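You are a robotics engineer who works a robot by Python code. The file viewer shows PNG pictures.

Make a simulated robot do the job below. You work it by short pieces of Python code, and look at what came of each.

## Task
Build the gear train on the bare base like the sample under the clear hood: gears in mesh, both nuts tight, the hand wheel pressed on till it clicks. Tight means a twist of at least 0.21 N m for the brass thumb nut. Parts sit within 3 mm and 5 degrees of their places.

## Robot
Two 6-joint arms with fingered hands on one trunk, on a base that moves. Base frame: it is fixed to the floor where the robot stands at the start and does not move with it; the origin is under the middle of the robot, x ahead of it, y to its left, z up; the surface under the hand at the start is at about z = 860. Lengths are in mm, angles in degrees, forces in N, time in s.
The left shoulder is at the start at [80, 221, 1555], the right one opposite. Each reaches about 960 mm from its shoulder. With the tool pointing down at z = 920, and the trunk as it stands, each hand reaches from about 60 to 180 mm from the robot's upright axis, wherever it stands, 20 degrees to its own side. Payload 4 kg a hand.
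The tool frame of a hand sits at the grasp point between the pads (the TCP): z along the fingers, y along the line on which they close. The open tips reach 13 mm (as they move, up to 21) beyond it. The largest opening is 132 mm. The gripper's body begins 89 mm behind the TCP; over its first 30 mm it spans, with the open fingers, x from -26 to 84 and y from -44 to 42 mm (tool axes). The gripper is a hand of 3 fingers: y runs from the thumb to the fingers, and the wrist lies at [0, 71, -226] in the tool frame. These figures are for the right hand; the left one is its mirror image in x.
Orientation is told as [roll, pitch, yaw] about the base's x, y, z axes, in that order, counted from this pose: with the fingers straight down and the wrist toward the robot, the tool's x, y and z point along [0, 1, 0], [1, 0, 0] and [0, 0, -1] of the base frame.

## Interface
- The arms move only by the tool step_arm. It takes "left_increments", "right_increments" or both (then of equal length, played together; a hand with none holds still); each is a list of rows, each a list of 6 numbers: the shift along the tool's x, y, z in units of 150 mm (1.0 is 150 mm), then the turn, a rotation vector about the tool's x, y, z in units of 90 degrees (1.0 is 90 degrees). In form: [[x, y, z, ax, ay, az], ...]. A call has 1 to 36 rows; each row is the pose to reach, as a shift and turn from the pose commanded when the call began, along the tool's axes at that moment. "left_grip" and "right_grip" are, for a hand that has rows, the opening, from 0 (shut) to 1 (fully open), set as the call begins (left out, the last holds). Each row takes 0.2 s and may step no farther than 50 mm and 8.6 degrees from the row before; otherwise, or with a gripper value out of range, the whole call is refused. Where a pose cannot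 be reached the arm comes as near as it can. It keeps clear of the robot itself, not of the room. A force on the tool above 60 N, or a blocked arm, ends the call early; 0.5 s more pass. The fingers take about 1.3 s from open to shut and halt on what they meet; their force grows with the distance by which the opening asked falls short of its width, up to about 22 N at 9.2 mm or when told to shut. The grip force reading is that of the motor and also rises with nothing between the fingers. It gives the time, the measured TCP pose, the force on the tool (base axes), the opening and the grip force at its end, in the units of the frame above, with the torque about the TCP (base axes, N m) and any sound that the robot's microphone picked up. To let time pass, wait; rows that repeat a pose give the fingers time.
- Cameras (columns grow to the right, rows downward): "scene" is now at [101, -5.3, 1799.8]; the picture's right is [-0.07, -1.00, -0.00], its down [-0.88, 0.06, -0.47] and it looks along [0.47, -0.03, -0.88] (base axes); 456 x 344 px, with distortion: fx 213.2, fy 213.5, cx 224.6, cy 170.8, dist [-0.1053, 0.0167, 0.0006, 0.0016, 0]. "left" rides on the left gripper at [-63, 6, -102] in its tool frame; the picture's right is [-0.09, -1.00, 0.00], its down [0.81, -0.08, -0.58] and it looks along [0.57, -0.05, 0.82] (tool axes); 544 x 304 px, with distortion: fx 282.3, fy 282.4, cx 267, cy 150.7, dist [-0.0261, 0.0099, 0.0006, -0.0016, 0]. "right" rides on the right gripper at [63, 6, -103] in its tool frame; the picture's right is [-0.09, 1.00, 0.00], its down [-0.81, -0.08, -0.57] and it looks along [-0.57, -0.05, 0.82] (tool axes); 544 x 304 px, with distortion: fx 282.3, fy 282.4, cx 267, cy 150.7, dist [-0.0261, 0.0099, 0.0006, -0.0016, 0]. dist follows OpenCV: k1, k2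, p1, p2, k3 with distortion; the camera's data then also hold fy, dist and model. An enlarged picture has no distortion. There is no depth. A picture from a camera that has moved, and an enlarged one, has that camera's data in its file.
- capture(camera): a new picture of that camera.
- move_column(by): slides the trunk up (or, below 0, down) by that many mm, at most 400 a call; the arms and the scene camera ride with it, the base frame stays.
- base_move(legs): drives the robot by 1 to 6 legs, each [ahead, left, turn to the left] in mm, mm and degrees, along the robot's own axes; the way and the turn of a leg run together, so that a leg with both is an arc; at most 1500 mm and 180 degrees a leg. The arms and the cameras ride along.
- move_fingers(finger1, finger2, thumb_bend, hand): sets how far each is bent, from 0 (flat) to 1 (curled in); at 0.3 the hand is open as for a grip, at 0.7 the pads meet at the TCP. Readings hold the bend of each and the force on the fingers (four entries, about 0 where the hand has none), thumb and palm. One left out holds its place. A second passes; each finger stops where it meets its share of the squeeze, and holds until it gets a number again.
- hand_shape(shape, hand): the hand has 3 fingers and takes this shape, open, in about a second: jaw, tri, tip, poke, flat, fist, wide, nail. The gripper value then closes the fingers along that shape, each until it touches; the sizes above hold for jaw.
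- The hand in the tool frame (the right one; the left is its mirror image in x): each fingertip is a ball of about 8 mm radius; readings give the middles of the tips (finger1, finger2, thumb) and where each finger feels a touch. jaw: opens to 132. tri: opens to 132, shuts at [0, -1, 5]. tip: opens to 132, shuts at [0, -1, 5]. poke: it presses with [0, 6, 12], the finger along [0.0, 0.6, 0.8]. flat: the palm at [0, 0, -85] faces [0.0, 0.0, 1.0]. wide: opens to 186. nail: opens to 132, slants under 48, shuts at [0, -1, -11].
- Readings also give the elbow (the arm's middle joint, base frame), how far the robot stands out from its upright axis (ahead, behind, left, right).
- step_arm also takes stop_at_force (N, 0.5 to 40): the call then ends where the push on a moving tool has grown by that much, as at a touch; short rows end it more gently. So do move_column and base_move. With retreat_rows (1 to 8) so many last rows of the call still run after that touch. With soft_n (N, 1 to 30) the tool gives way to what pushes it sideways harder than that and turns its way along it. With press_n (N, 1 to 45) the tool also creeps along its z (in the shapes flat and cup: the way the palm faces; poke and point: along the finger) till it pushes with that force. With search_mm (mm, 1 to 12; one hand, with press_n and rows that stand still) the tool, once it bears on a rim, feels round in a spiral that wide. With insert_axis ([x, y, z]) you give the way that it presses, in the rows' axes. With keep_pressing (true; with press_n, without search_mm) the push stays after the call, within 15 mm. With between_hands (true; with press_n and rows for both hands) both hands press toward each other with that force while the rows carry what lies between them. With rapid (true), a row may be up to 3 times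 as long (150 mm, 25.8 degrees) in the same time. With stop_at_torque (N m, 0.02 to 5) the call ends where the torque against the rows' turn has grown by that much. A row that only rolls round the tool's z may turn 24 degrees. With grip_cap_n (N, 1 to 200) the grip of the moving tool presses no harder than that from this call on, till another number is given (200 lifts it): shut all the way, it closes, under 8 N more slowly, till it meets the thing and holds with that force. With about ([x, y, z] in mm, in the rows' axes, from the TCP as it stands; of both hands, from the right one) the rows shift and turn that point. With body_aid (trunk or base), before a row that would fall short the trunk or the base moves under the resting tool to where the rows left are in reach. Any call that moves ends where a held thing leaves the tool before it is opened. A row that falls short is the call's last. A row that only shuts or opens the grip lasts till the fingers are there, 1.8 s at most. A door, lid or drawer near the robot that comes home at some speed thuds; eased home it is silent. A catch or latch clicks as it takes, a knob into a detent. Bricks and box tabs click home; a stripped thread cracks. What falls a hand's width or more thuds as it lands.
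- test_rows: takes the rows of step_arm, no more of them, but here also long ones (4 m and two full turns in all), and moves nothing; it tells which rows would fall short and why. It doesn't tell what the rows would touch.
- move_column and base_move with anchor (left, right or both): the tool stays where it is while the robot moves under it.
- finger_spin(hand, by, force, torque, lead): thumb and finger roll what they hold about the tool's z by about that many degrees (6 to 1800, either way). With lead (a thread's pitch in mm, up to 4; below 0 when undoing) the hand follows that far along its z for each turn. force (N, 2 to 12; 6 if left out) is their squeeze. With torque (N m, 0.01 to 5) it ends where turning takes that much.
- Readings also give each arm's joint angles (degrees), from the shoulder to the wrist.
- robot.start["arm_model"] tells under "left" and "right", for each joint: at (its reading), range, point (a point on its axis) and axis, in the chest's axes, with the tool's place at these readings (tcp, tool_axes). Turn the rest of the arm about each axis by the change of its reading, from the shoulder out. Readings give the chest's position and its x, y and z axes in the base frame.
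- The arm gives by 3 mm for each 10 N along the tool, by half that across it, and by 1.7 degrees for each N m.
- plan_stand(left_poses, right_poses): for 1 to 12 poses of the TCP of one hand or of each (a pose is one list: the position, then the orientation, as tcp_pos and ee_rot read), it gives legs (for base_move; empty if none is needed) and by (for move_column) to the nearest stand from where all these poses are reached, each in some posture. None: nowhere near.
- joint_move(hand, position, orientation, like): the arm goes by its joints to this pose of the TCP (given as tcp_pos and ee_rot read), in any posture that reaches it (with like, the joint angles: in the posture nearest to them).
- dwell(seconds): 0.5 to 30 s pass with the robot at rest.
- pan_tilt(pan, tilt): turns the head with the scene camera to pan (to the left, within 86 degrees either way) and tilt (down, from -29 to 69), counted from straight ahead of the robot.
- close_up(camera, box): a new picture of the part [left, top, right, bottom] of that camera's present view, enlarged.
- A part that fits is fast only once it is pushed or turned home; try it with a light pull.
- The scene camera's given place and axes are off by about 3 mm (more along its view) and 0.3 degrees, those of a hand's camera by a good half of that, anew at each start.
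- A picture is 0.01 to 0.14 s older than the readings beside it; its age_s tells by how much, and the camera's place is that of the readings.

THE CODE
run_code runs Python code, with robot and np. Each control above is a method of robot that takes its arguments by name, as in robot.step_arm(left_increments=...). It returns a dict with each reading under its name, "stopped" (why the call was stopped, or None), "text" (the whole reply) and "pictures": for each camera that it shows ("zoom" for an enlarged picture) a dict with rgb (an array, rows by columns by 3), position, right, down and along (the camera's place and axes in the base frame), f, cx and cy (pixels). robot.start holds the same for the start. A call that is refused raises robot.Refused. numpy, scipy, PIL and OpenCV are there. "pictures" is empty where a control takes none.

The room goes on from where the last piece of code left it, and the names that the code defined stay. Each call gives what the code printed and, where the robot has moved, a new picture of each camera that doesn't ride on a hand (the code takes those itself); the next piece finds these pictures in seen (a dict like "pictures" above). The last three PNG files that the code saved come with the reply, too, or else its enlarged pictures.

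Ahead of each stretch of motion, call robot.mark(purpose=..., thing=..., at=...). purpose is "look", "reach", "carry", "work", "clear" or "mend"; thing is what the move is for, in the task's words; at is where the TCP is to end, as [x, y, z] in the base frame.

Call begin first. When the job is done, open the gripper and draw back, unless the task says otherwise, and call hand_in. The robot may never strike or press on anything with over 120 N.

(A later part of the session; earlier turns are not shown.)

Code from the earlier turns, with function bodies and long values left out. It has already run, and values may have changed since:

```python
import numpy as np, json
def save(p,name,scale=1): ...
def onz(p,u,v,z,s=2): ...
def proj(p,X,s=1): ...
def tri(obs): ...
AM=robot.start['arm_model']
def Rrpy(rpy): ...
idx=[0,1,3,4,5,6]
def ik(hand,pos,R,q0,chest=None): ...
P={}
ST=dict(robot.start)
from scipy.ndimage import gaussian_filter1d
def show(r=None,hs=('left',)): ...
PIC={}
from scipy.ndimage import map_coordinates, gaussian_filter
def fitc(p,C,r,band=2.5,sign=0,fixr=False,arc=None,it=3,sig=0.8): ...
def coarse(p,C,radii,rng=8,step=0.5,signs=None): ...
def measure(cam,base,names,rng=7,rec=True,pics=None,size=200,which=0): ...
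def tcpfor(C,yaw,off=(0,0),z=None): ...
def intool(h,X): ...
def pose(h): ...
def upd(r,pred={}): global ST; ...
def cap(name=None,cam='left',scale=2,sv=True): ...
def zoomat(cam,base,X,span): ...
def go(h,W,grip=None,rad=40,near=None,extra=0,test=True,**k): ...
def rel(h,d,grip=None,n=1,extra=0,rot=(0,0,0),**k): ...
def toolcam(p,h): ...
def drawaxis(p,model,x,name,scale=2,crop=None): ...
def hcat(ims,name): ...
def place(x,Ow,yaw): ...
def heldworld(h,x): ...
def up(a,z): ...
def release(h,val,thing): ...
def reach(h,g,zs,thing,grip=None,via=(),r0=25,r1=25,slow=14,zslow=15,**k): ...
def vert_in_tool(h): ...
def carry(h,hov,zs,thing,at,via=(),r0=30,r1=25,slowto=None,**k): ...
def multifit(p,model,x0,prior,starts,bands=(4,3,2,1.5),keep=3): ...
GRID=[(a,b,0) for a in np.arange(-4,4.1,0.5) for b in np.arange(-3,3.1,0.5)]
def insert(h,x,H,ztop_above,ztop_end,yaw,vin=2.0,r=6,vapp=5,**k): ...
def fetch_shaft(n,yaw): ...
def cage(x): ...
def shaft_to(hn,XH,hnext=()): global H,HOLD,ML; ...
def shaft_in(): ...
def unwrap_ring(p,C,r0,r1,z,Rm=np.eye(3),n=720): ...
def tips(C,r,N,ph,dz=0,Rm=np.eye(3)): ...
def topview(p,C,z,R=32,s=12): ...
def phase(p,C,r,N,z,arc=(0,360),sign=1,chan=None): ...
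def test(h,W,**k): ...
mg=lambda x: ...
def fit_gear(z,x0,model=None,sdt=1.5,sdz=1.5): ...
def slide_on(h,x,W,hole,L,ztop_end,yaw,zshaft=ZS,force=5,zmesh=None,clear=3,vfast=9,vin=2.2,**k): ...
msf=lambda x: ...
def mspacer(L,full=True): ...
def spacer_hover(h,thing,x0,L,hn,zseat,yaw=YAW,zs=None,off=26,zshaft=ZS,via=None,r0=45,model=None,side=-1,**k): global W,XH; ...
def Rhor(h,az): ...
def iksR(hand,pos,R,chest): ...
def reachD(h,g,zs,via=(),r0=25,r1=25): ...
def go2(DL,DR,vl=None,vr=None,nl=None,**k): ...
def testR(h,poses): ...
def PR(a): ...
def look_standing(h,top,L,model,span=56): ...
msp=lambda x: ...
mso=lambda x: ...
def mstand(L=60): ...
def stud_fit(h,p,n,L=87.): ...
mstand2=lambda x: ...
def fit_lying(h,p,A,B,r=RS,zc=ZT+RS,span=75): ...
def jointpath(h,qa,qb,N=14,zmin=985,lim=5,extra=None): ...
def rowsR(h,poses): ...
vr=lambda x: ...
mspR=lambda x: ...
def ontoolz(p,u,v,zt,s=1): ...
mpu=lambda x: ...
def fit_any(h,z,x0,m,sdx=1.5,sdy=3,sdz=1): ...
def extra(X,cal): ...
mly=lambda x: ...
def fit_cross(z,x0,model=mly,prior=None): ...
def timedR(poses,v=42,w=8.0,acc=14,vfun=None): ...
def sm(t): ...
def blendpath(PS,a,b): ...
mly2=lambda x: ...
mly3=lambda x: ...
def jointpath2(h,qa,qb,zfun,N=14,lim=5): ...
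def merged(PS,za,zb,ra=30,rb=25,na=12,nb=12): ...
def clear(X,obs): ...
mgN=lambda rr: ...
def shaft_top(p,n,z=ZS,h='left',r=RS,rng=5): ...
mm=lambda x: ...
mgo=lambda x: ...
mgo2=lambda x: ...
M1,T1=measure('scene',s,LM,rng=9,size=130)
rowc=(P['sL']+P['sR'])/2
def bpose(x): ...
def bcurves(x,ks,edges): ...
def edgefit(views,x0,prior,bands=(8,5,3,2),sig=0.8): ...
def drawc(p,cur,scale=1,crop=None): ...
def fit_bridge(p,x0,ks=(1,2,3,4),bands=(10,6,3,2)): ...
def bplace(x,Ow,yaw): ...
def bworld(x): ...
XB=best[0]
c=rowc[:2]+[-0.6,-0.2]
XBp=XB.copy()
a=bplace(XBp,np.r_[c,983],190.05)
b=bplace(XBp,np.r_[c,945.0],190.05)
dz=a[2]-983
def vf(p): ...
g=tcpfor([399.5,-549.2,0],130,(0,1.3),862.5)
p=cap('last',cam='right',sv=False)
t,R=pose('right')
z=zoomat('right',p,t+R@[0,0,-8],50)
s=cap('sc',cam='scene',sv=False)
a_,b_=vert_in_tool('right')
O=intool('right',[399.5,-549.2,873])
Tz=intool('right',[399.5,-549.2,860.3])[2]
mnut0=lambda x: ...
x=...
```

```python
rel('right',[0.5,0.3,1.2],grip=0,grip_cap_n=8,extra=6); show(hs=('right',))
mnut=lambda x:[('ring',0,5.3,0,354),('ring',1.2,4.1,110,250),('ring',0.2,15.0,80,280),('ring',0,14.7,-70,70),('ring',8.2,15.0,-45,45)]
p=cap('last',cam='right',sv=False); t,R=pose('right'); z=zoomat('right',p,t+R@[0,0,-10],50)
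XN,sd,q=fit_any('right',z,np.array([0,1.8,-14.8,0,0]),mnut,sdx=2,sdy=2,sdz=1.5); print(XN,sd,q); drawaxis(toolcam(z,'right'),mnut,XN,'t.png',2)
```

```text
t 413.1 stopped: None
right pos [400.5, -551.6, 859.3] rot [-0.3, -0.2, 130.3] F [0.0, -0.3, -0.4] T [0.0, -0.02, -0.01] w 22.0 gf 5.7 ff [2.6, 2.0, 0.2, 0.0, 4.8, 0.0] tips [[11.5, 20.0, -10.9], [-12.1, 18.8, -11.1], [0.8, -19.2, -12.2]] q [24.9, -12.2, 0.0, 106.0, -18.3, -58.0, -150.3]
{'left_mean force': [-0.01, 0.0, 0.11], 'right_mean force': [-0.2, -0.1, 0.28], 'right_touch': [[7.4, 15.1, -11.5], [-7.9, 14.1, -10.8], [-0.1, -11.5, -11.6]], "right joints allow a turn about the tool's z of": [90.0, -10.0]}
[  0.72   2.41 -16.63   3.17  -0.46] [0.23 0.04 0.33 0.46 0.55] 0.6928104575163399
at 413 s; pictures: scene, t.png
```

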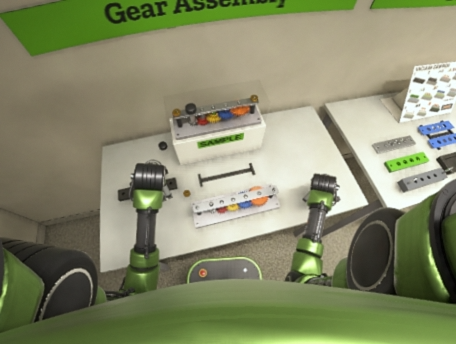

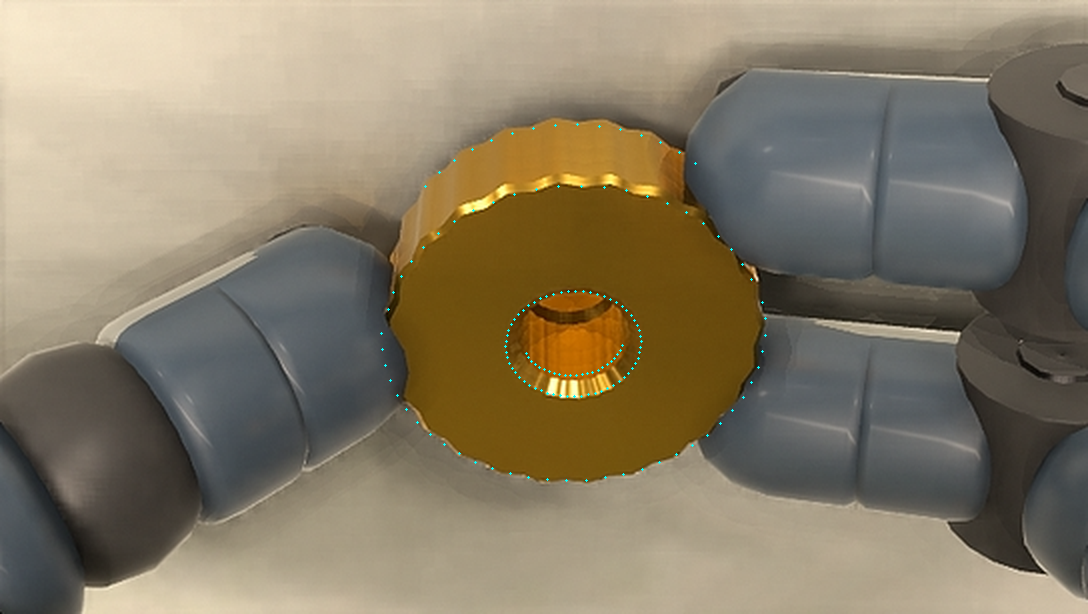

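```python
a_,b_=vert_in_tool('right')
mn1=lambda x:[('ring',0,x[6],0,354),('ring',x[8],x[6]-x[8],120,240),('ring',0.2,15.0,120,240),('ring',0,x[7],-60,50),('ring',x[5],15.0,-45,45)]
x,sd,q=multifit(toolcam(z,'right'),mn1,[1.0,2.4,-15.5,a_,b_,8.2,5.3,14.6,1.2],lambda x:[(x[3]-a_)/.05,(x[4]-b_)/.05],GRID,bands=(8,5,3,2)); print(x,sd,q)
NC=x[5:].copy(); mnut=lambda x:mn1(np.r_[x[:5],NC]); XN=x[:5].copy(); Tz=intool('right',np.r_[pose('right')[0][:2],860.3])[2]; print('nut height',Tz-XN[2])
im0=drawaxis(toolcam(z,'right'),mnut,XN,None,1)
hov=place(XN,np.r_[P['sR'][:2],964.8+15.5+8]+np.r_[26*np.array([0.766,0.643]),0],132)
v=hov.copy(); v[:3]+=[0,-50,0]
carry('right',hov,930,'thumb nut',place(XN,np.r_[P['sR'][:2],978],132),via=[v],r0=45,r1=35,acc=10); show(hs=('right',))
p=cap('last',cam='right',sv=False); save(p,'a.png',2); t,R=pose('right'); z=zoomat('right',p,t+R@[0,0,-10],50)
X2,sd,q=fit_any('right',z,XN,mnut,sdx=2,sdy=2,sdz=1); print(X2,sd,q)
hcat([im0,drawaxis(toolcam(z,'right'),mnut,X2,None,1)],'t.png'); zz=zoomat('right',p,np.r_[P['sR'][:2],958],30); save(zz,'b.png',2)
```

```text
[ -2.96   2.18 -11.65   0.25  -0.17  11.77   5.47  15.29   1.13] [0.45 0.06 0.58 0.05 0.05 0.41 0.06 0.15 0.06] 0.7727272727272727
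nut height 10.624216602286841
t 415.7 stopped: None
right pos [428.0, -352.5, 975.6] rot [0.1, -0.3, 131.7] F [0.0, 0.1, -0.6] T [0.0, 0.0, 0.01] w 21.3 gf 7.6 ff [4.3, 3.8, 0.1, 0.0, 6.4, 0.0] tips [[12.5, 18.4, -11.7], [-12.1, 18.8, -11.1], [0.8, -19.2, -12.2]] q [-13.1, -8.9, 0.0, 122.6, -34.1, -91.8, -126.5]
{'right_touch': [[8.1, 14.0, -10.0], [-7.5, 14.3, -10.7], [0.3, -11.5, -12.5]], "right joints allow a turn about the tool's z of": [30.0, -40.0]}
[-2.53  2.35 -9.84 -0.45  1.25] [0.22 0.06 0.32 0.45 0.68] 0.7803030303030303
at 416 s; pictures: scene, a.png, t.png, b.png
```

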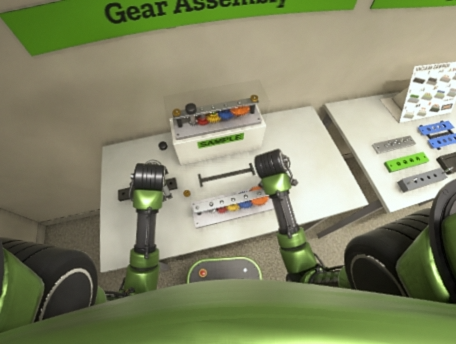

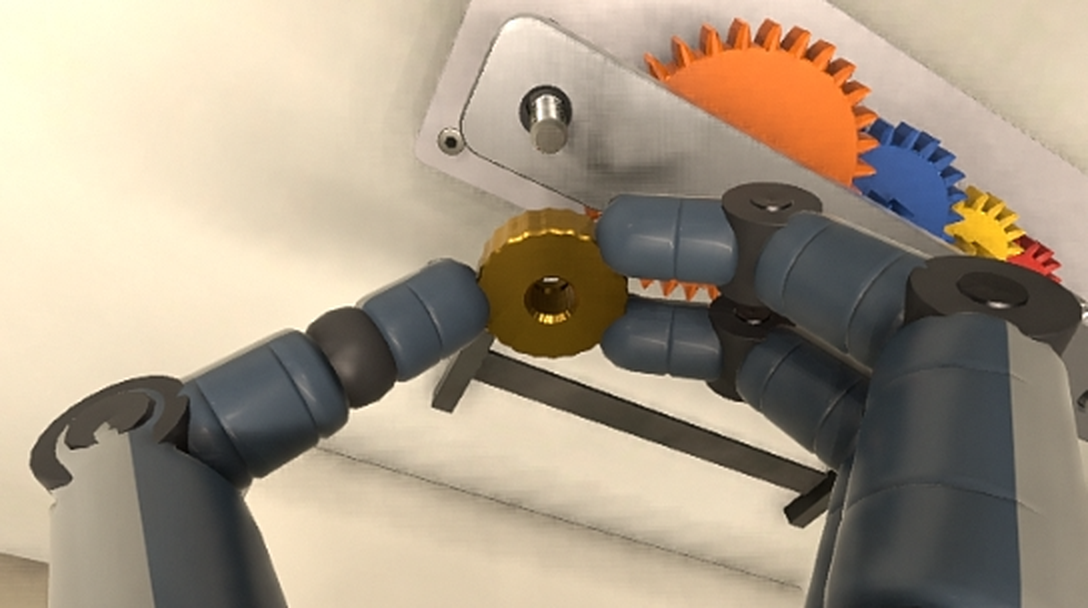

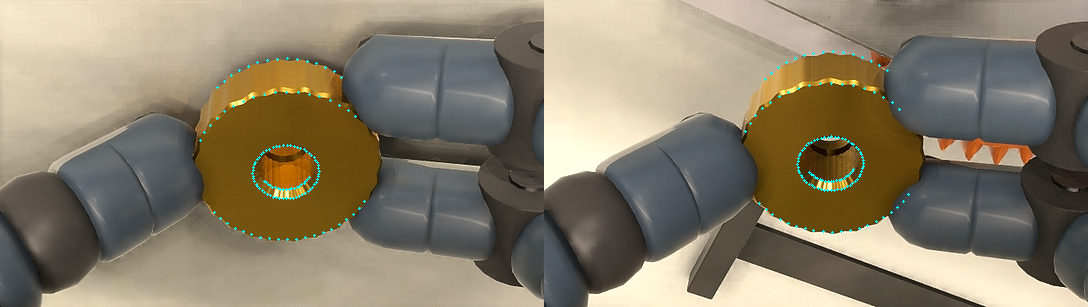

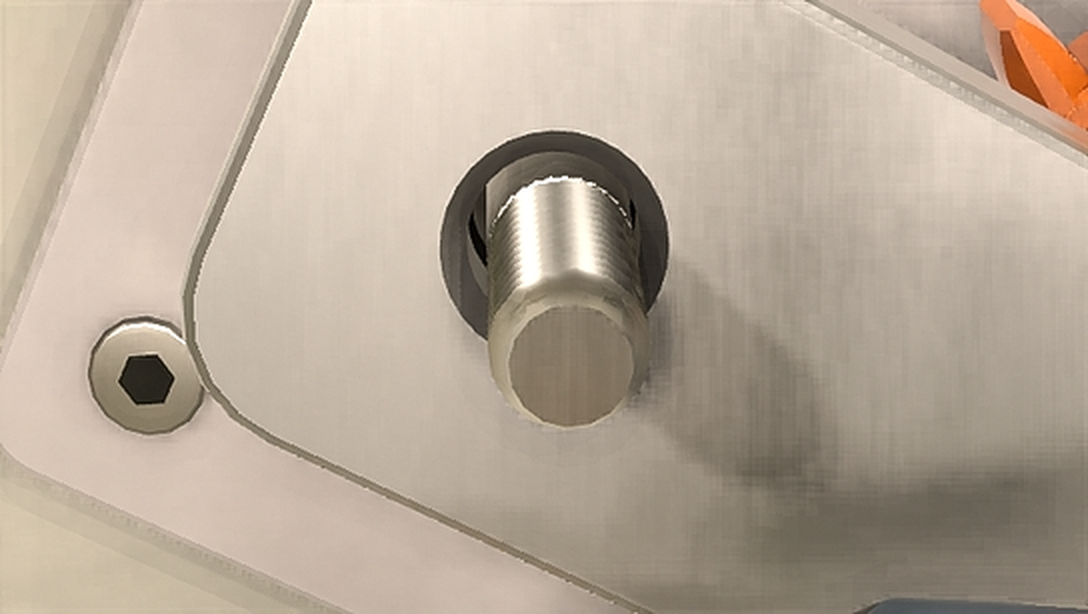

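```python
def stud_tip(h,p,n):
    T0=np.r_[P[n][:2],964.8]; zz=zoomat(h,p,T0-[0,0,7],30); a,b=vert_in_tool(h); O=intool(h,T0); pz=toolcam(zz,h); a0=100 if h=='left' else -80
    m=lambda x:[('ring',0,x[5],0,354),('side',3,16,3.98,1,20),('side',3,16,3.98,-1,20)]
    x,sd,q=multifit(pz,m,[*O,a,b,3.0],lambda x:[(x[3]-a)/.1,(x[4]-b)/.1,(heldworld(h,x)[0][2]-964.8)/0.3,(x[5]-3.0)/.1],[(u,v,0) for u in np.arange(-3,3.1,.25) for v in np.arange(-2,2.1,.25)],bands=(6,4,3,2))
    W=heldworld(h,x)[0]; print('stud',W,W-T0,x[5],q); return W,drawaxis(pz,m,x,None,2,100)
W,im=stud_tip('right',p,'sR'); im.save('t.png')
C,r_,q=fitc(zz,coarse(zz,np.r_[P['sR'][:2],946],[6.1],3),6.1,band=1,arc=(120,300)); print(C,r_,q)
# pitch of the thread from the earlier side view
print([k for k in PIC])
```

```text
stud [ 407.03 -363.57  964.76] [-0.29  1.26 -0.04] 2.935930293023025 0.8585858585858586
[ 407.34 -363.81  946.  ] 6.151385465313914 1.0
['L1', 'R1', 'S1', 'L2', 'R2', 'L3', 'R3', 'drv4', 'L4', 'drv5', 'drv6', 'L5', 'L6', 'S2', 'L7', 'sh', 'L8', 'S3', 'fall', 'fall2', 'L9', 'L10', 'L11', 'L14', 'g', 'g2', 'S4', 'sc', 'L15', 'L16', 'g3', 'L17', 'last', 'L18', 'gleft', 'gright', 'R5', 'gr', 'R6', 'R7', 'R8', 'n0', 'R9', 'n1', 'R10', 'R11', 'L20', 'L21', 'L22', 'L23', 'L24', 'n2', 'L25', 'R12', 'R13', 'R14', 'R15', 'R16', 'R17', 'zc', 'zyellow', 'zblue', 'zorange', 'Cyellow', 'Cblue', 'Corange', 'zw', 'zk', 'zrest']
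at 416 s; pictures: t.png
```

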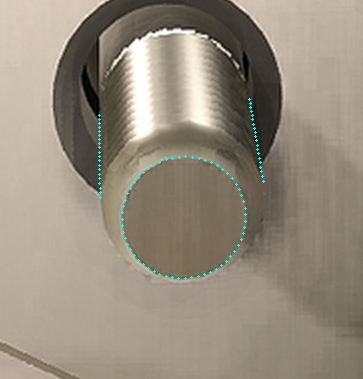

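```python
z3=zoomat('right',p,np.r_[W[:2],955],16); save(z3,'a.png',2)
cdir=z3['position'][:2]-W[:2]; a0=np.arctan2(cdir[1],cdir[0]); zs_=np.arange(948,962,0.05)
for da in(-60,-45,-30,30,45,60):
    an=a0+np.radians(da); Xs=np.stack([np.full(len(zs_),W[0]+3.9*np.cos(an)),np.full(len(zs_),W[1]+3.9*np.sin(an)),zs_],1)
    v=map_coordinates(np.asarray(z3['rgb'],float).sum(2),proj(z3,Xs)[:,::-1].T,order=3); v-=gaussian_filter1d(v,30)
    ps=np.arange(0.8,4,0.01); A=[abs((v*np.hanning(len(v))*np.exp(2j*np.pi*zs_/q_)).mean()) for q_ in ps]; print(da,ps[np.argmax(A)].round(2),round(max(A),1))
```

```text
-60 3.63 3.6
-45 1.24 1.7
-30 1.24 8.9
30 1.25 3.2
45 1.24 4.5
60 1.25 3.8
at 416 s; pictures: a.png
```

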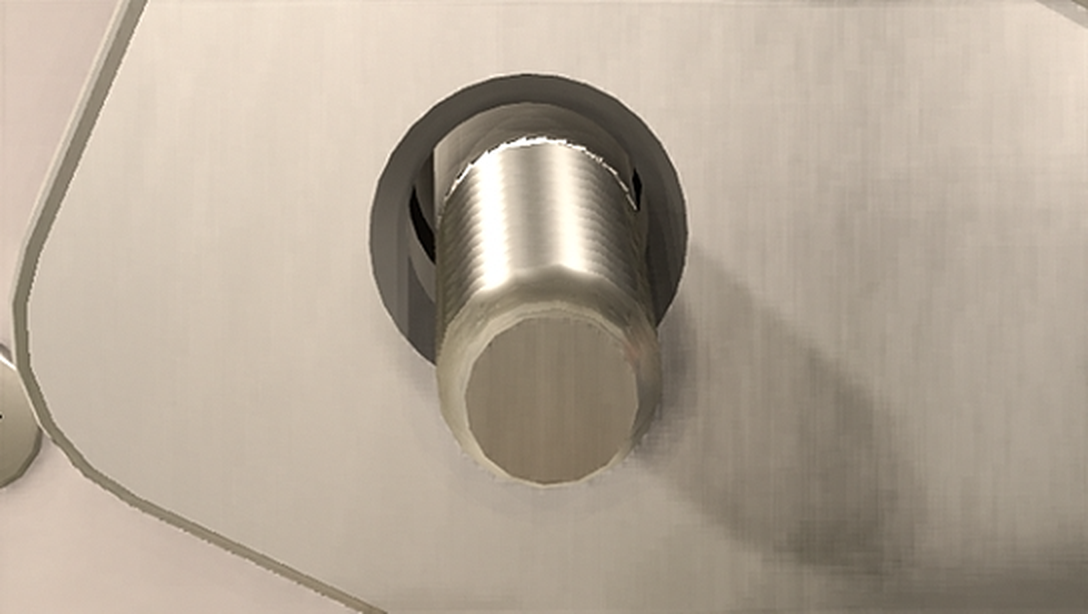

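```python
XN=np.array([0.2,2.4,-14.0,0,0.6]); c=np.array([407.15,-363.7])
a=place(XN,np.r_[c,989.5],135); b=place(XN,np.r_[c,962],135); dz=a[2]-989.5
r=go('right',[a,b],rad=[(8,6)],v=5,w=1.5,acc=4,vfun=lambda p:5 if p[2]-dz>983 else 1.8,stop_at_force=2.5); show(hs=('right',))
print('top now',heldworld('right',XN)[0])
p=cap('last',cam='right',sv=False); save(p,'a.png',2); t,R=pose('right'); z=zoomat('right',p,t+R@[0,0,-10],50)
X2,sd,q=fit_any('right',z,X2,mnut,sdx=2,sdy=2,sdz=2); print(X2,sd,q); drawaxis(toolcam(z,'right'),mnut,X2,'t.png',2)
```

```text
STOPPED stopped in row 18 (right hand): the force on the tool changed by as much as was asked; the commanded pose now lies on the row's line, as far along as the tool got
t 419.8 stopped: stopped in row 18 (right hand): the force on the tool changed by as much as was asked; the commanded pose now lies on the row's line, as far along as the tool got
right pos [409.4, -367.0, 952.7] rot [-0.1, 0.2, 135.2] F [0.7, -0.1, -1.4] T [-0.04, 0.0, -0.03] w 21.2 gf 7.6 ff [5.0, 4.9, 0.0, 0.0, 6.6, 0.1] tips [[12.5, 18.4, -11.7], [-12.1, 18.8, -11.1], [0.8, -19.2, -12.2]] q [-11.1, -14.0, 0.0, 123.2, -32.5, -84.6, -128.1]
{'right_touch': [[8.8, 14.8, -10.6], [-8.5, 13.8, -8.8], [-0.6, -12.2, -12.9]], "right joints allow a turn about the tool's z of": [40.0, -40.0], 'stopped in row 18 (right hand)': "the force on the tool changed by as much as was asked; the commanded pose now lies on the row's line, as far along as the tool got"}
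top now [ 407.5  -365.43  966.69]
[-2.8   2.36 -9.55  0.74  1.31] [0.2  0.06 0.31 0.41 0.72] 0.8333333333333334
at 420 s; pictures: scene, a.png, t.png
```

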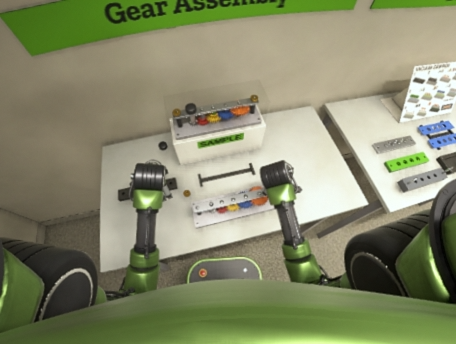

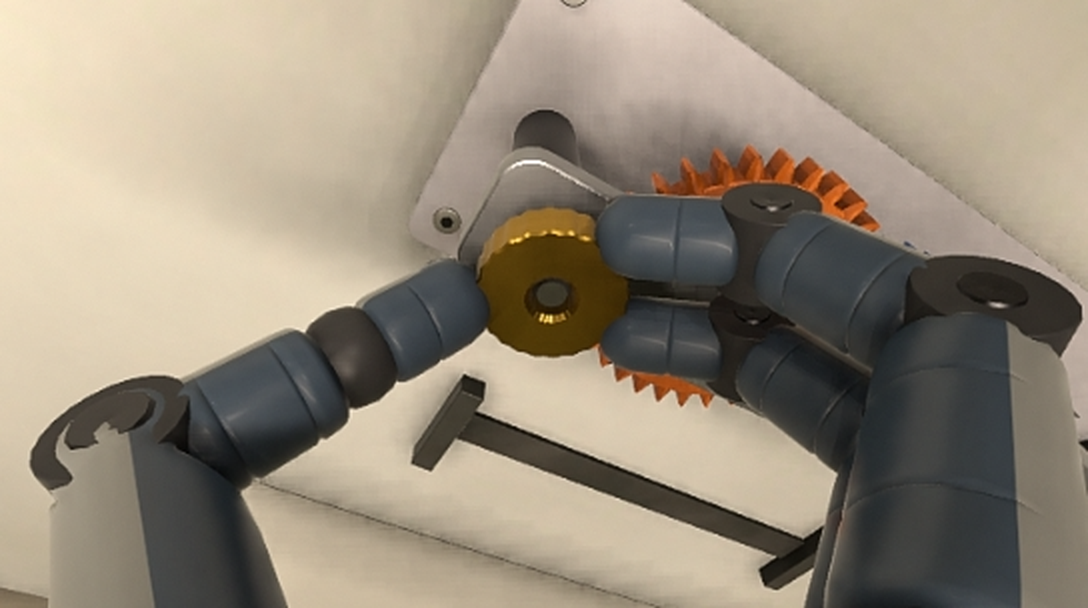

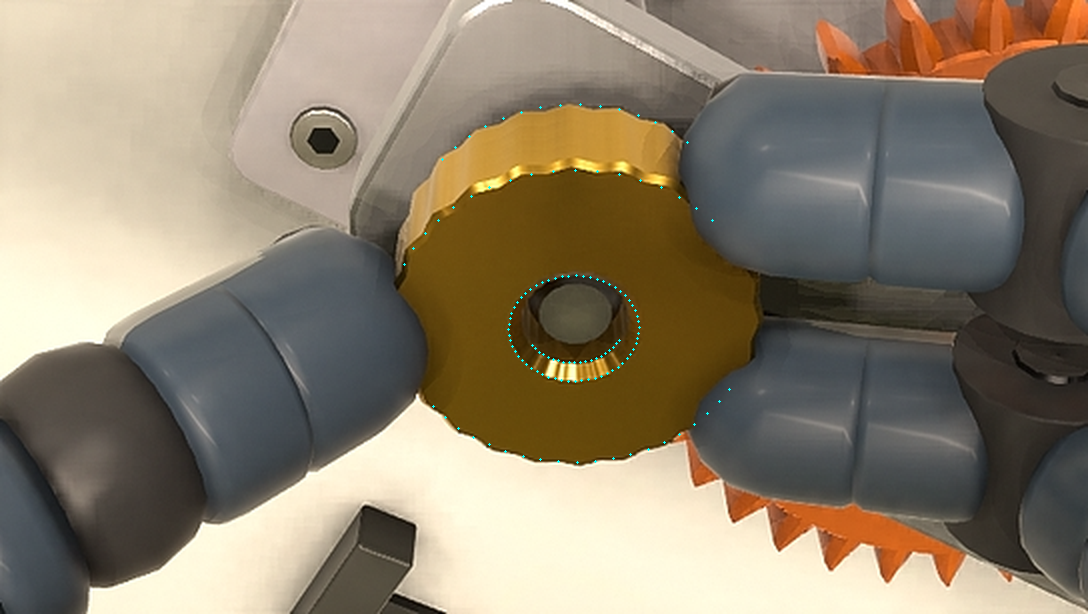

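```python
robot.mark(purpose='work',thing='thumb nut',at=[409.4,-366.,946.5])
r=robot.finger_spin(hand='right',by=720,force=6,torque=0.1,lead=1.25); upd(r,{'right':None}); print(r['text'][:700]); show(hs=('right',))
p=cap('last',cam='right',sv=False); save(p,'a.png',2); t,R=pose('right'); z=zoomat('right',p,t+R@[0,0,-10],50); save(z,'t.png',2)
```

```text
time_s: 488.4
left_tcp_pos: [417.0, 53.1, 997.2]
left_ee_rot: [0.3, -0.2, -159.7]
left_contact_force: [0.0, 0.0, -0.2]
left_mean force: [0.09, 0.01, 0.02]
left_ft_torque: [0.0, 0.01, 0.0]
left_grip_width: 40.4
left_grasp_force: 0.1
left_shape: jaw
left_bend: [0.58, 0.58, 0.58]
left_finger forces: [0.1, 0.1, 0.0, 0.0, 0.1, 0.0]
left_fingertips: [[-12.0, 29.2, 4.7], [12.1, 28.0, 4.8], [0.3, -29.5, 4.5]]
left_joint angles: [-8.8, -13.1, 0.0, 130.2, -18.1, -81.2, -153.8]
left_elbow: [32.4, 78.0, 1101.5]
right_tcp_pos: [407.4, -364.6, 949.5]
right_ee_rot: [-1.1, -0.1, 116.0]
right_contact_force: [0.0, 0.5, -0.3]
right_mean force: [0.05, -0.28, -0.4]
right_ft_torque: [0.0, 0.0, 0.0]
right_grip_wid
t 488.4 stopped: None
right pos [407.4, -364.6, 949.5] rot [-1.1, -0.1, 116.0] F [0.0, 0.5, -0.3] T [0.0, 0.0, 0.0] w 30.2 gf 0.1 ff [0.1, 0.1, 0.0, 0.1, 0.0, 0.0] tips [[12.4, 22.6, -10.6], [-12.3, 23.2, -11.3], [-0.6, -24.8, -11.8]] q [-12.8, -11.3, 0.0, 120.4, -38.6, -95.6, -111.5]
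{'left_mean force': [0.09, 0.01, 0.02], 'right_mean force': [0.05, -0.28, -0.4], 'fingers rolled': 202.0, 'strokes': 8}
at 488 s; pictures: scene, a.png, t.png
```

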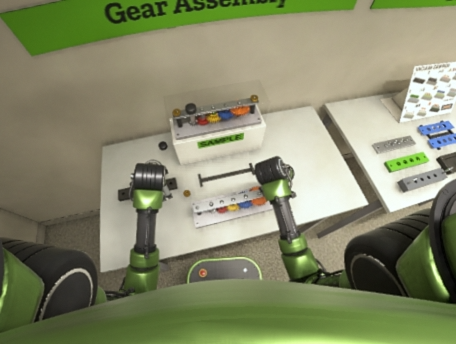

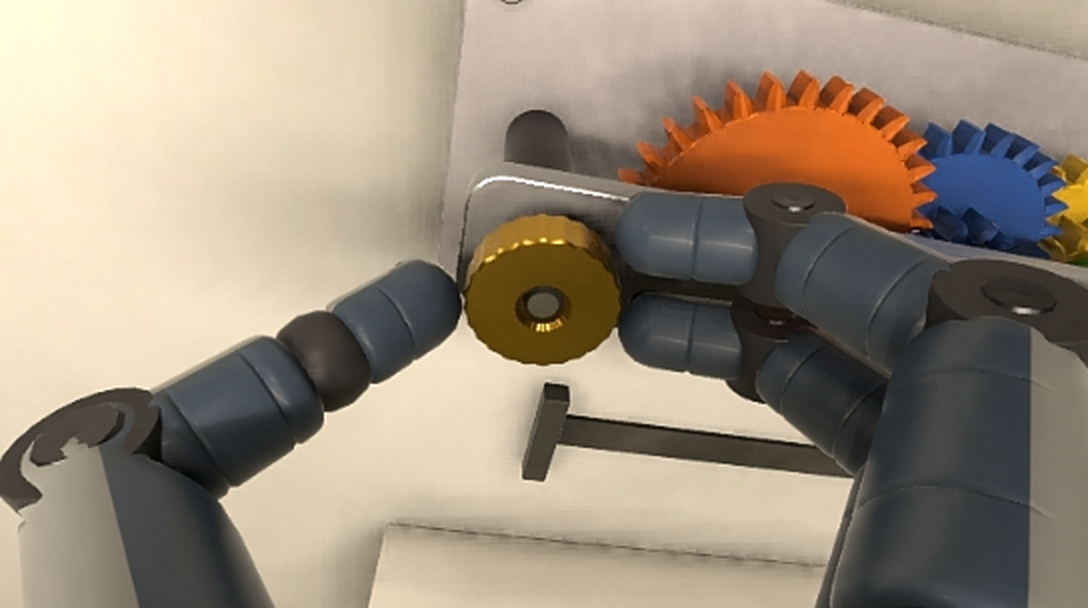

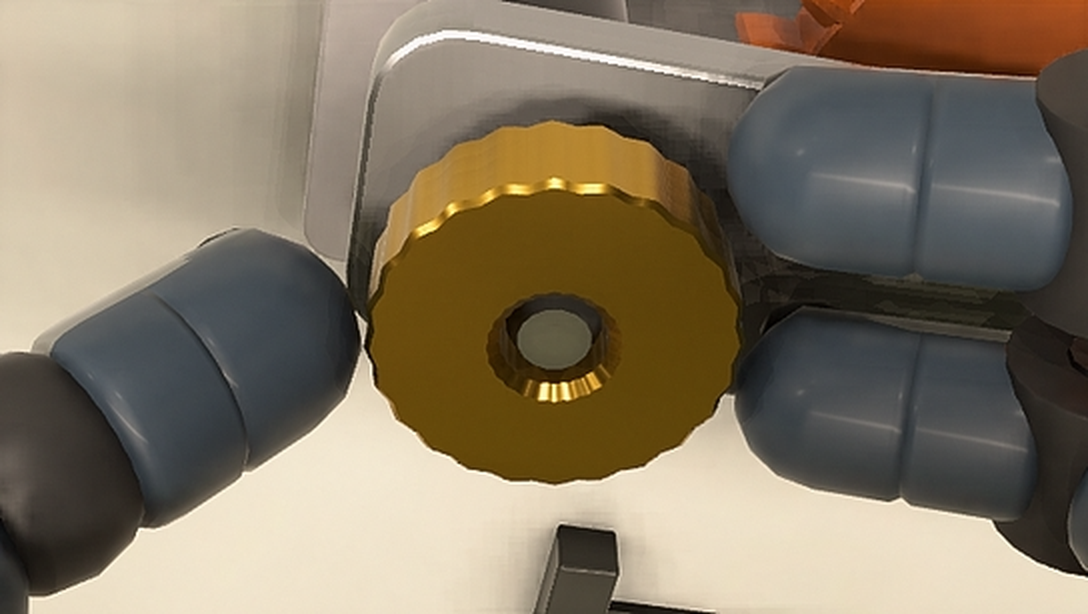

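```python
print(r['text'][700:])
def yawrange(h,c,ch,q0,y0,lim=2):
    rg=np.array(AM[h]['range'])[idx]; out=[]
    for sg in(-1,1):
        q,e=ik(h,c,Rrpy([0,0,y0]),q0,ch); y=y0
        if e>1: return None
        while abs(y-y0)<400:
            q2,e=ik(h,c,Rrpy([0,0,y+sg*4]),q,ch)
            if e>1 or np.any(q2[idx]<rg[:,0]+lim) or np.any(q2[idx]>rg[:,1]-lim) or np.abs(q2-q).max()>25: break
            q=q2; y+=sg*4
        out.append((y,np.round(q[idx]).astype(int).tolist()))
    return out
ch=np.array(ST['chest position']); print(ST['trunk travel left (down, up)'])
for dz in(0,80,160,220):
    print(dz,'R',yawrange('right',np.r_[P['sR'][:2],948],ch+[0,0,dz],ST['right_joint angles'],116))
    print(dz,'L',yawrange('left',np.r_[P['sL'][:2],948],ch+[0,0,dz],[-30,-10,0,110,-30,-80,-130],-160))
```

```text
th: 30.2
right_grasp_force: 0.1
right_shape: nail
right_bend: [0.66, 0.65, 0.48]
right_finger forces: [0.1, 0.1, 0.0, 0.1, 0.0, 0.0]
right_fingertips: [[12.4, 22.6, -10.6], [-12.3, 23.2, -11.3], [-0.6, -24.8, -11.8]]
right_joint angles: [-12.8, -11.3, 0.0, 120.4, -38.6, -95.6, -111.5]
right_elbow: [46.0, -376.6, 1100.5]
trunk travel left (down, up): [-728.0, 112.0]
robot x, y, heading: [1.0, -147.2, 0.2]
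stands out: [486.0, 290.0, 303.0, 307.0]
chest position: [2.0, -149.3, 1475.5]
chest axes: [[1.0, 0.0002, -0.0012], [-0.0002, 1.0, 0.0], [0.0012, 0.0, 1.0]]
head pan, tilt: [-4.0, 61.6]
fingers rolled: 202.0
strokes: 8
[-728.0, 112.0]
0 R [(92, [-13, -6, 115, -43, -111, -94]), (172, [-3, -17, 125, -8, -68, -169])]
0 L [(-196, [-29, -21, 128, -9, -68, -166]), (-116, [-39, -9, 117, -43, -113, -93])]
80 R [(72, [-12, -3, 99, -37, -113, -70]), (172, [-3, -18, 112, -9, -55, -166])]
80 L [(-200, [-28, -22, 115, -6, -53, -170]), (-100, [-38, -7, 102, -38, -112, -71])]
160 R [(48, [-9, 2, 80, -26, -112, -43]), (172, [-3, -17, 97, -11, -42, -163])]
160 L [(-200, [-28, -20, 100, -8, -41, -168]), (-76, [-35, -2, 84, -27, -112, -44])]
220 R [(-172, [1, -13, 84, 11, -32, 163]), (176, [-2, -13, 84, -8, -31, -169])]
220 L [(-200, [-28, -16, 87, -10, -31, -165]), (148, [-25, -16, 87, 9, -31, 166])]
at 488 s; pictures: none, as the robot has not moved
```

```python
for dx,dz in((0,108),(-100,108),(-150,108),(-200,108),(-250,108)):
    print(dx,dz,'R',yawrange('right',np.r_[P['sR'][:2],948],ch+[dx,0,dz],ST['right_joint angles'],116,lim=4))
    print(dx,dz,'L',yawrange('left',np.r_[P['sL'][:2],948],ch+[dx,0,dz],[-30,-10,0,110,-30,-80,-130],-160,lim=4))
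print('knob',[(dz,yaw,iksR('left',[703,109,868],Rrpy([0,0,yaw]),ch+[0,0,dz])[:1]) for dz in(0,50,108) for yaw in(-165,-140)])
print('nutL',[(dz,yaw,iksR('left',[447,-12,860],Rrpy([0,0,yaw]),ch+[0,0,dz])[:1]) for dz in(0,108) for yaw in(-165,-140)])
```

```text
0 108 R [(72, [-12, -3, 94, -36, -109, -67]), (172, [-3, -18, 107, -9, -50, -165])]
0 108 L [(-196, [-29, -21, 110, -11, -50, -163]), (-96, [-37, -6, 97, -36, -110, -65])]
-100 108 R [(60, [-8, 15, 72, -33, -111, -57]), (172, [-2, -3, 94, -8, -52, -167])]
-100 108 L [(-192, [-22, -7, 98, -8, -51, -168]), (-84, [-28, 9, 80, -34, -110, -62])]
-150 108 R [(48, [-6, 26, 55, -27, -111, -45]), (172, [-2, 5, 85, -8, -50, -167])]
-150 108 L [(-188, [-20, 0, 91, -9, -51, -165]), (-76, [-25, 18, 67, -32, -110, -56])]
-200 108 R [(28, [-4, 50, 12, -16, -99, -22]), (172, [-2, 13, 75, -8, -48, -167])]
-200 108 L [(-188, [-17, 7, 82, -8, -50, -168]), (-56, [-21, 31, 47, -23, -111, -37])]
-250 108 R [(84, [-7, 48, 15, -40, -77, -63]), (172, [-2, 22, 62, -9, -44, -166])]
-250 108 L [(-184, [-16, 15, 71, -11, -48, -164]), (-64, [-20, 50, 12, -27, -92, -38])]
knob [(0, -165, [[2, 31, 53, -12, -45, -161]]), (0, -140, [[-1, 34, 47, -32, -53, -126]]), (50, -165, [[2, 35, 36, -16, -33, -157]]), (50, -140, [[-1, 41, 24, -40, -41, -114]]), (108, -165, []), (108, -140, [])]
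nutL [(0, -165, [[-19, -10, 104, -24, -61, -141]]), (0, -140, [[-22, -6, 100, -36, -76, -114]]), (108, -165, [[-19, -6, 82, -30, -45, -130]]), (108, -140, [[-22, -3, 78, -40, -61, -102]])]
at 488 s; pictures: none, as the robot has not moved
```

```python
s=cap('sc',cam='scene',sv=False); P['nutL'][2]=874.8; Mn,T=measure('scene',s,['nutL'],rng=4); cn=Mn['nutL'][1]-[0.6,-0.5,0]; print(cn,P['nutL'])
robot.mark(purpose='reach',thing='thumb nut',at=[float(cn[0]),float(cn[1]),876.])
r=robot.move_column(by=105,anchor='both'); upd(r,{'left':None,'right':None}); show(hs=('left','right')); print(ST['chest position'],ST['trunk travel left (down, up)'])
g=tcpfor(cn,-158,(0,1.8),878.0)
go('left',[up(g,985),g],grip=0.34,rad=[(60,50)],v=32,acc=9,vfun=lambda x:10 if x[2]<895 else 32); show()
p=cap('last',cam='left',sv=False); save(p,'a.png',2); t,R=pose('left'); z=zoomat('left',p,t+R@[0,0,6],56); save(z,'b.png',2)
```

```text
[447.01 -11.9  874.8 ] [446.79 -11.74 874.8 ]
t 490.6 stopped: None
left pos [416.6, 53.4, 997.1] rot [0.3, -0.2, -159.7] F [-0.6, 0.7, 0.5] T [-0.04, 0.0, -0.02] w 40.4 gf 0.1 ff [0.0, 0.0, 0.0, 0.0, 0.1, 0.0] tips [[-12.0, 29.2, 4.7], [12.1, 28.0, 4.8], [0.3, -29.5, 4.5]] q [-8.7, -16.6, 0.0, 115.0, -20.0, -63.6, -147.5]
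right pos [407.5, -364.4, 949.6] rot [-1.1, -0.1, 116.0] F [-0.1, -0.3, -0.3] T [-0.03, -0.03, -0.03] w 30.2 gf 0.1 ff [0.0, 0.0, 0.0, 0.1, 0.1, 0.1] tips [[12.4, 22.6, -10.6], [-12.3, 23.2, -11.3], [-0.6, -24.8, -11.8]] q [-12.9, -12.4, 0.0, 103.7, -38.9, -81.8, -100.3]
[0.9, -148.8, 1580.1] [-833.0, 7.0]
t 493.6 stopped: None
left pos [449.1, -13.0, 877.2] rot [0.0, 0.0, -158.1] F [0.1, -0.2, -0.4] T [0.01, 0.0, -0.02] w 44.8 gf 0.1 ff [0.1, 0.1, 0.1, 0.0, 0.0, 0.1] tips [[-12.5, 29.6, 4.8], [12.2, 30.8, 4.7], [0.6, -31.3, 4.2]] q [-20.1, -6.9, 0.0, 86.3, -33.0, -52.2, -123.7]
{"left joints allow a turn about the tool's z of": [30.0, -320.0]}
at 494 s; pictures: scene, a.png, b.png
```

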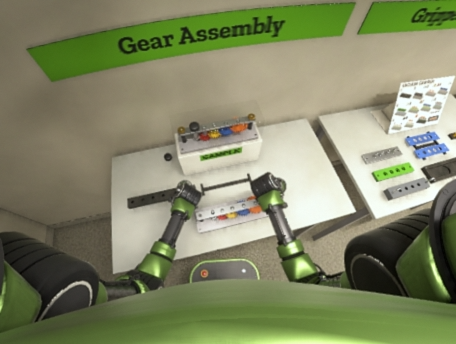

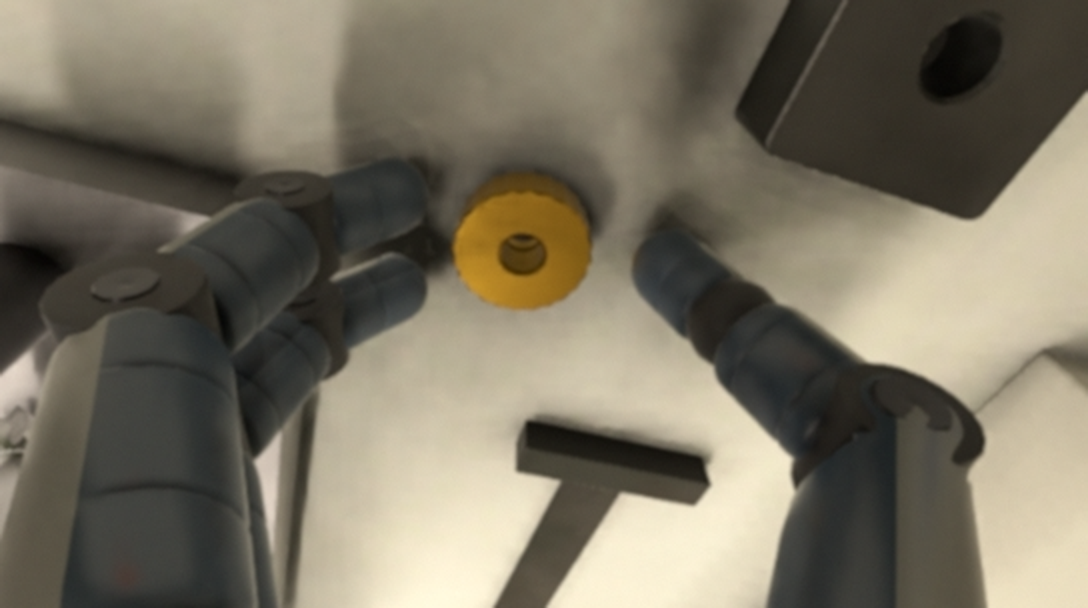

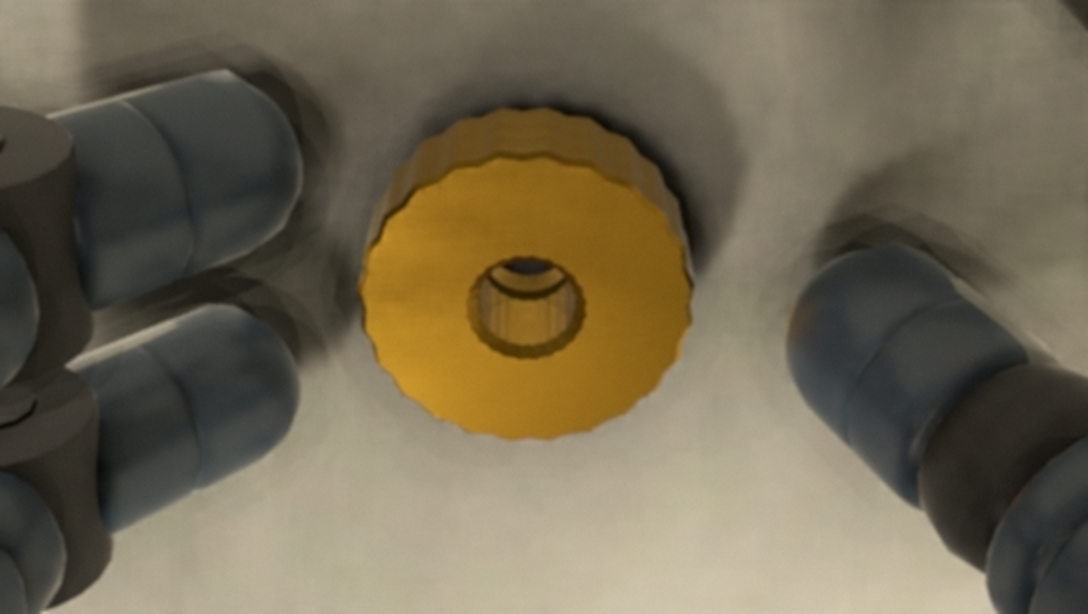

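```python
a_,b_=vert_in_tool('left'); O=intool('left',[cn[0],cn[1],874.5]); print(O)
mn2=lambda x:[('ring',0,x[6],0,354),('ring',0.3,x[7],0,354),('ring',x[5],x[7],135,225)]
x,sd,q=multifit(toolcam(z,'left'),mn2,[*O,a_,b_,8.2,5.3,15],lambda x:[(x[3]-a_)/.05,(x[4]-b_)/.05,(x[2]-O[2])/.1],GRID,bands=(8,5,3,2)); print(x,sd,q)
NL=x[5:].copy(); mnutL=lambda x:mn2(np.r_[x[:5],NL]); XNL=x[:5].copy(); drawaxis(toolcam(z,'left'),mnutL,XNL,'t.png',2)
```

```text
[-1.2   1.36  2.93]
[-1.68  1.72  2.93 -0.03  0.02 10.83  5.29 14.66] [0.07 0.04 0.1  0.05 0.05 0.3  0.04 0.05] 0.8421052631578947
at 494 s; pictures: t.png
```

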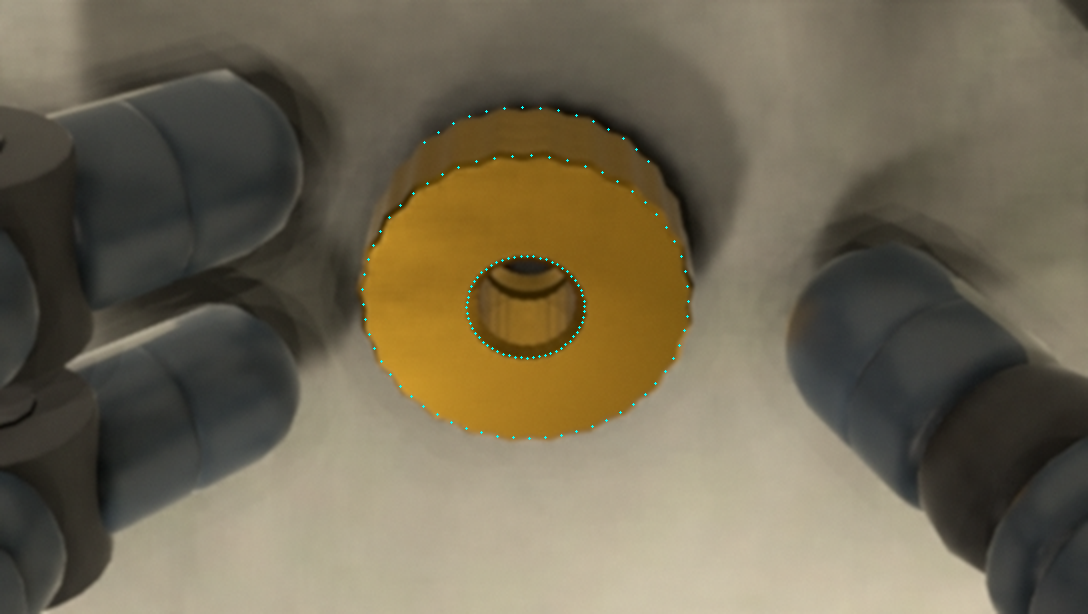

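```python
rel('left',[-1.75,-0.3,2.0],grip=0,grip_cap_n=8,extra=7); show()
x0=np.array([0,2.1,1.2,0,0]); yw=-108; tx=Rrpy([0,0,yw])[:,0]
hov=place(x0,np.r_[P['sL'][:2],964.8+14.5+8]+26*tx,yw); v=hov.copy(); v[:3]+=[30,16,0]; v[5]=-120
carry('left',hov,950,'thumb nut',place(x0,np.r_[P['sL'][:2],966.5],yw),via=[v],r0=45,r1=25,acc=10); show()
p=cap('last',cam='left',sv=False); save(p,'a.png',2); t,R=pose('left'); z=zoomat('left',p,t+R@[0,0,6],56)
XNL,sd,q=fit_any('left',z,x0,mnutL,sdx=2,sdy=2,sdz=1); print(XNL,sd,q)
W,im=stud_tip('left',p,'sL'); hcat([im,drawaxis(toolcam(z,'left'),mnutL,XNL,None,2,60)],'t.png')
```

```text
t 495.4 stopped: None
left pos [449.0, -11.2, 875.3] rot [0.0, 0.0, -158.1] F [1.2, -0.7, 0.0] T [0.0, -0.01, 0.0] w 19.7 gf 5.9 ff [4.2, 2.3, 0.0, 0.0, 6.6, 0.1] tips [[-12.7, 18.8, 6.0], [11.0, 19.1, 4.6], [-0.2, -18.1, 3.9]] q [-19.8, -7.0, 0.0, 86.0, -33.0, -51.8, -123.9]
{'left_mean force': [-0.33, 0.02, 0.33], 'left_touch': [[-9.1, 13.9, 5.7], [8.5, 13.6, 4.7], [0.3, -12.2, 4.2]], 'right_mean force': [0.03, -0.01, -0.05], "left joints allow a turn about the tool's z of": [30.0, -320.0]}
t 498.4 stopped: None
left pos [380.3, -70.0, 987.7] rot [-0.2, 0.2, -108.1] F [0.0, 0.2, -0.7] T [-0.01, -0.01, 0.01] w 19.7 gf 7.9 ff [5.4, 3.7, 0.0, 0.0, 8.6, 0.1] tips [[-12.7, 18.8, 6.0], [11.0, 19.1, 4.6], [0.1, -17.7, 4.4]] q [-37.1, -5.2, 0.0, 103.4, -39.9, -108.6, -80.6]
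{'left_touch': [[-7.9, 13.7, 4.9], [7.8, 14.9, 5.0], [0.2, -12.3, 4.1]], "left joints allow a turn about the tool's z of": [90.0, -10.0]}
[0.33 2.22 1.32 0.11 0.55] [0.17 0.05 0.3  0.47 0.66] 0.8345864661654135
stud [352.53 -64.11 964.84] [-1.58  0.46  0.04] 3.1359678183981643 0.6868686868686869
at 498 s; pictures: scene, a.png, t.png
```

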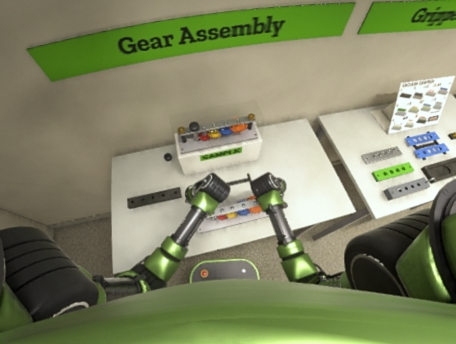

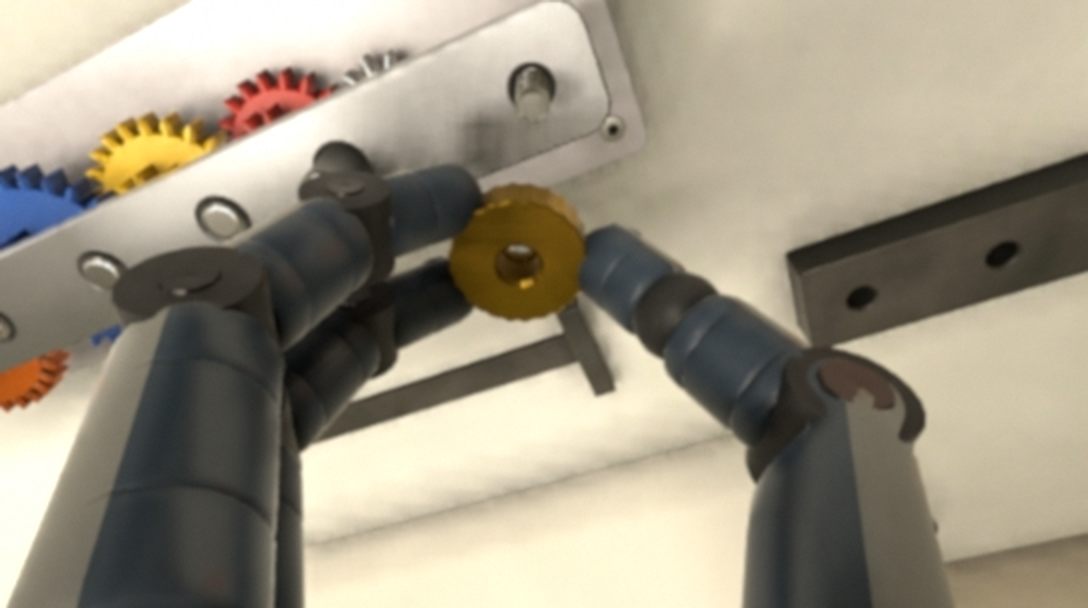

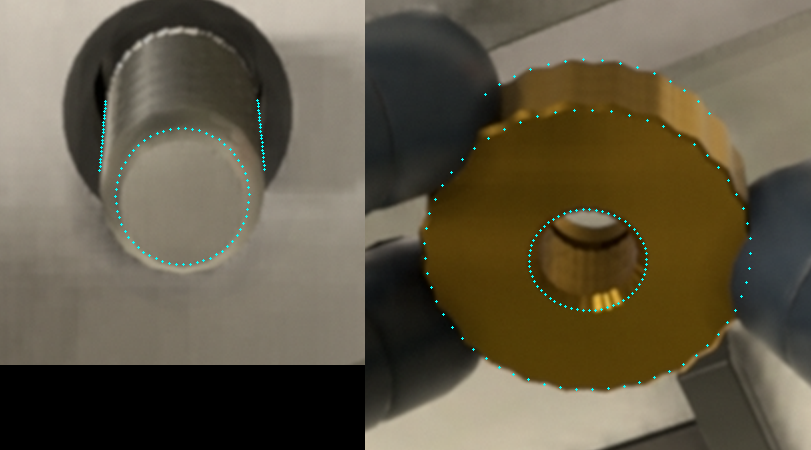

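```python
zz=zoomat('left',p,np.r_[P['sL'][:2],955],30)
C,r_,q=fitc(zz,coarse(zz,np.r_[P['sL'][:2],946],[6.1],3),6.1,band=1,arc=(60,270)); print(C,r_,q)
c=0.5*(W[:2]+0.35*tx[:2])+0.5*C[:2]; print(c)
assert np.linalg.norm(c-W[:2])<1.2
a=place(XNL,np.r_[c,989],-103); b=place(XNL,np.r_[c,964.5],-103); dz=a[2]-989
r=go('left',[a,b],rad=[(8,6)],v=5,w=1.5,acc=4,vfun=lambda p:5 if p[2]-dz>983 else 1.8,stop_at_force=2.5); show()
print('top now',heldworld('left',XNL)[0])
p=cap('last',cam='left',sv=False); save(p,'a.png',2); t,R=pose('left'); z=zoomat('left',p,t+R@[0,0,6],56)
XNL,sd,q=fit_any('left',z,XNL,mnutL,sdx=2,sdy=2,sdz=1.5); print(XNL,sd,q); drawaxis(toolcam(z,'left'),mnutL,XNL,'t.png',2)
```

```text
[353.47 -64.58 946.  ] 6.113161955393646 1.0
[353.17 -64.4 ]
STOPPED stopped in row 18 (left hand): the force on the tool changed by as much as was asked; the commanded pose now lies on the row's line, as far along as the tool got
t 502.8 stopped: stopped in row 18 (left hand): the force on the tool changed by as much as was asked; the commanded pose now lies on the row's line, as far along as the tool got
left pos [354.0, -62.3, 967.6] rot [-0.2, 0.2, -102.9] F [1.0, -0.6, -1.9] T [0.01, 0.0, -0.01] w 19.7 gf 8.1 ff [4.8, 4.0, 0.0, 0.1, 7.7, 0.0] tips [[-12.7, 18.8, 6.0], [11.0, 19.1, 4.6], [0.3, -18.1, 4.1]] q [-38.3, -8.2, 0.0, 102.8, -38.2, -109.7, -73.0]
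{'left_touch': [[-7.6, 14.3, 5.6], [7.6, 13.5, 4.4], [-0.9, -12.3, 4.5]], "left joints allow a turn about the tool's z of": [90.0, -10.0], 'stopped in row 18 (left hand)': "the force on the tool changed by as much as was asked; the commanded pose now lies on the row's line, as far along as the tool got"}
top now [353.83 -64.53 966.27]
[ 0.14  1.59  0.74 -1.99  1.42] [0.16 0.05 0.29 0.48 0.66] 0.7969924812030075
at 503 s; pictures: scene, a.png, t.png
```

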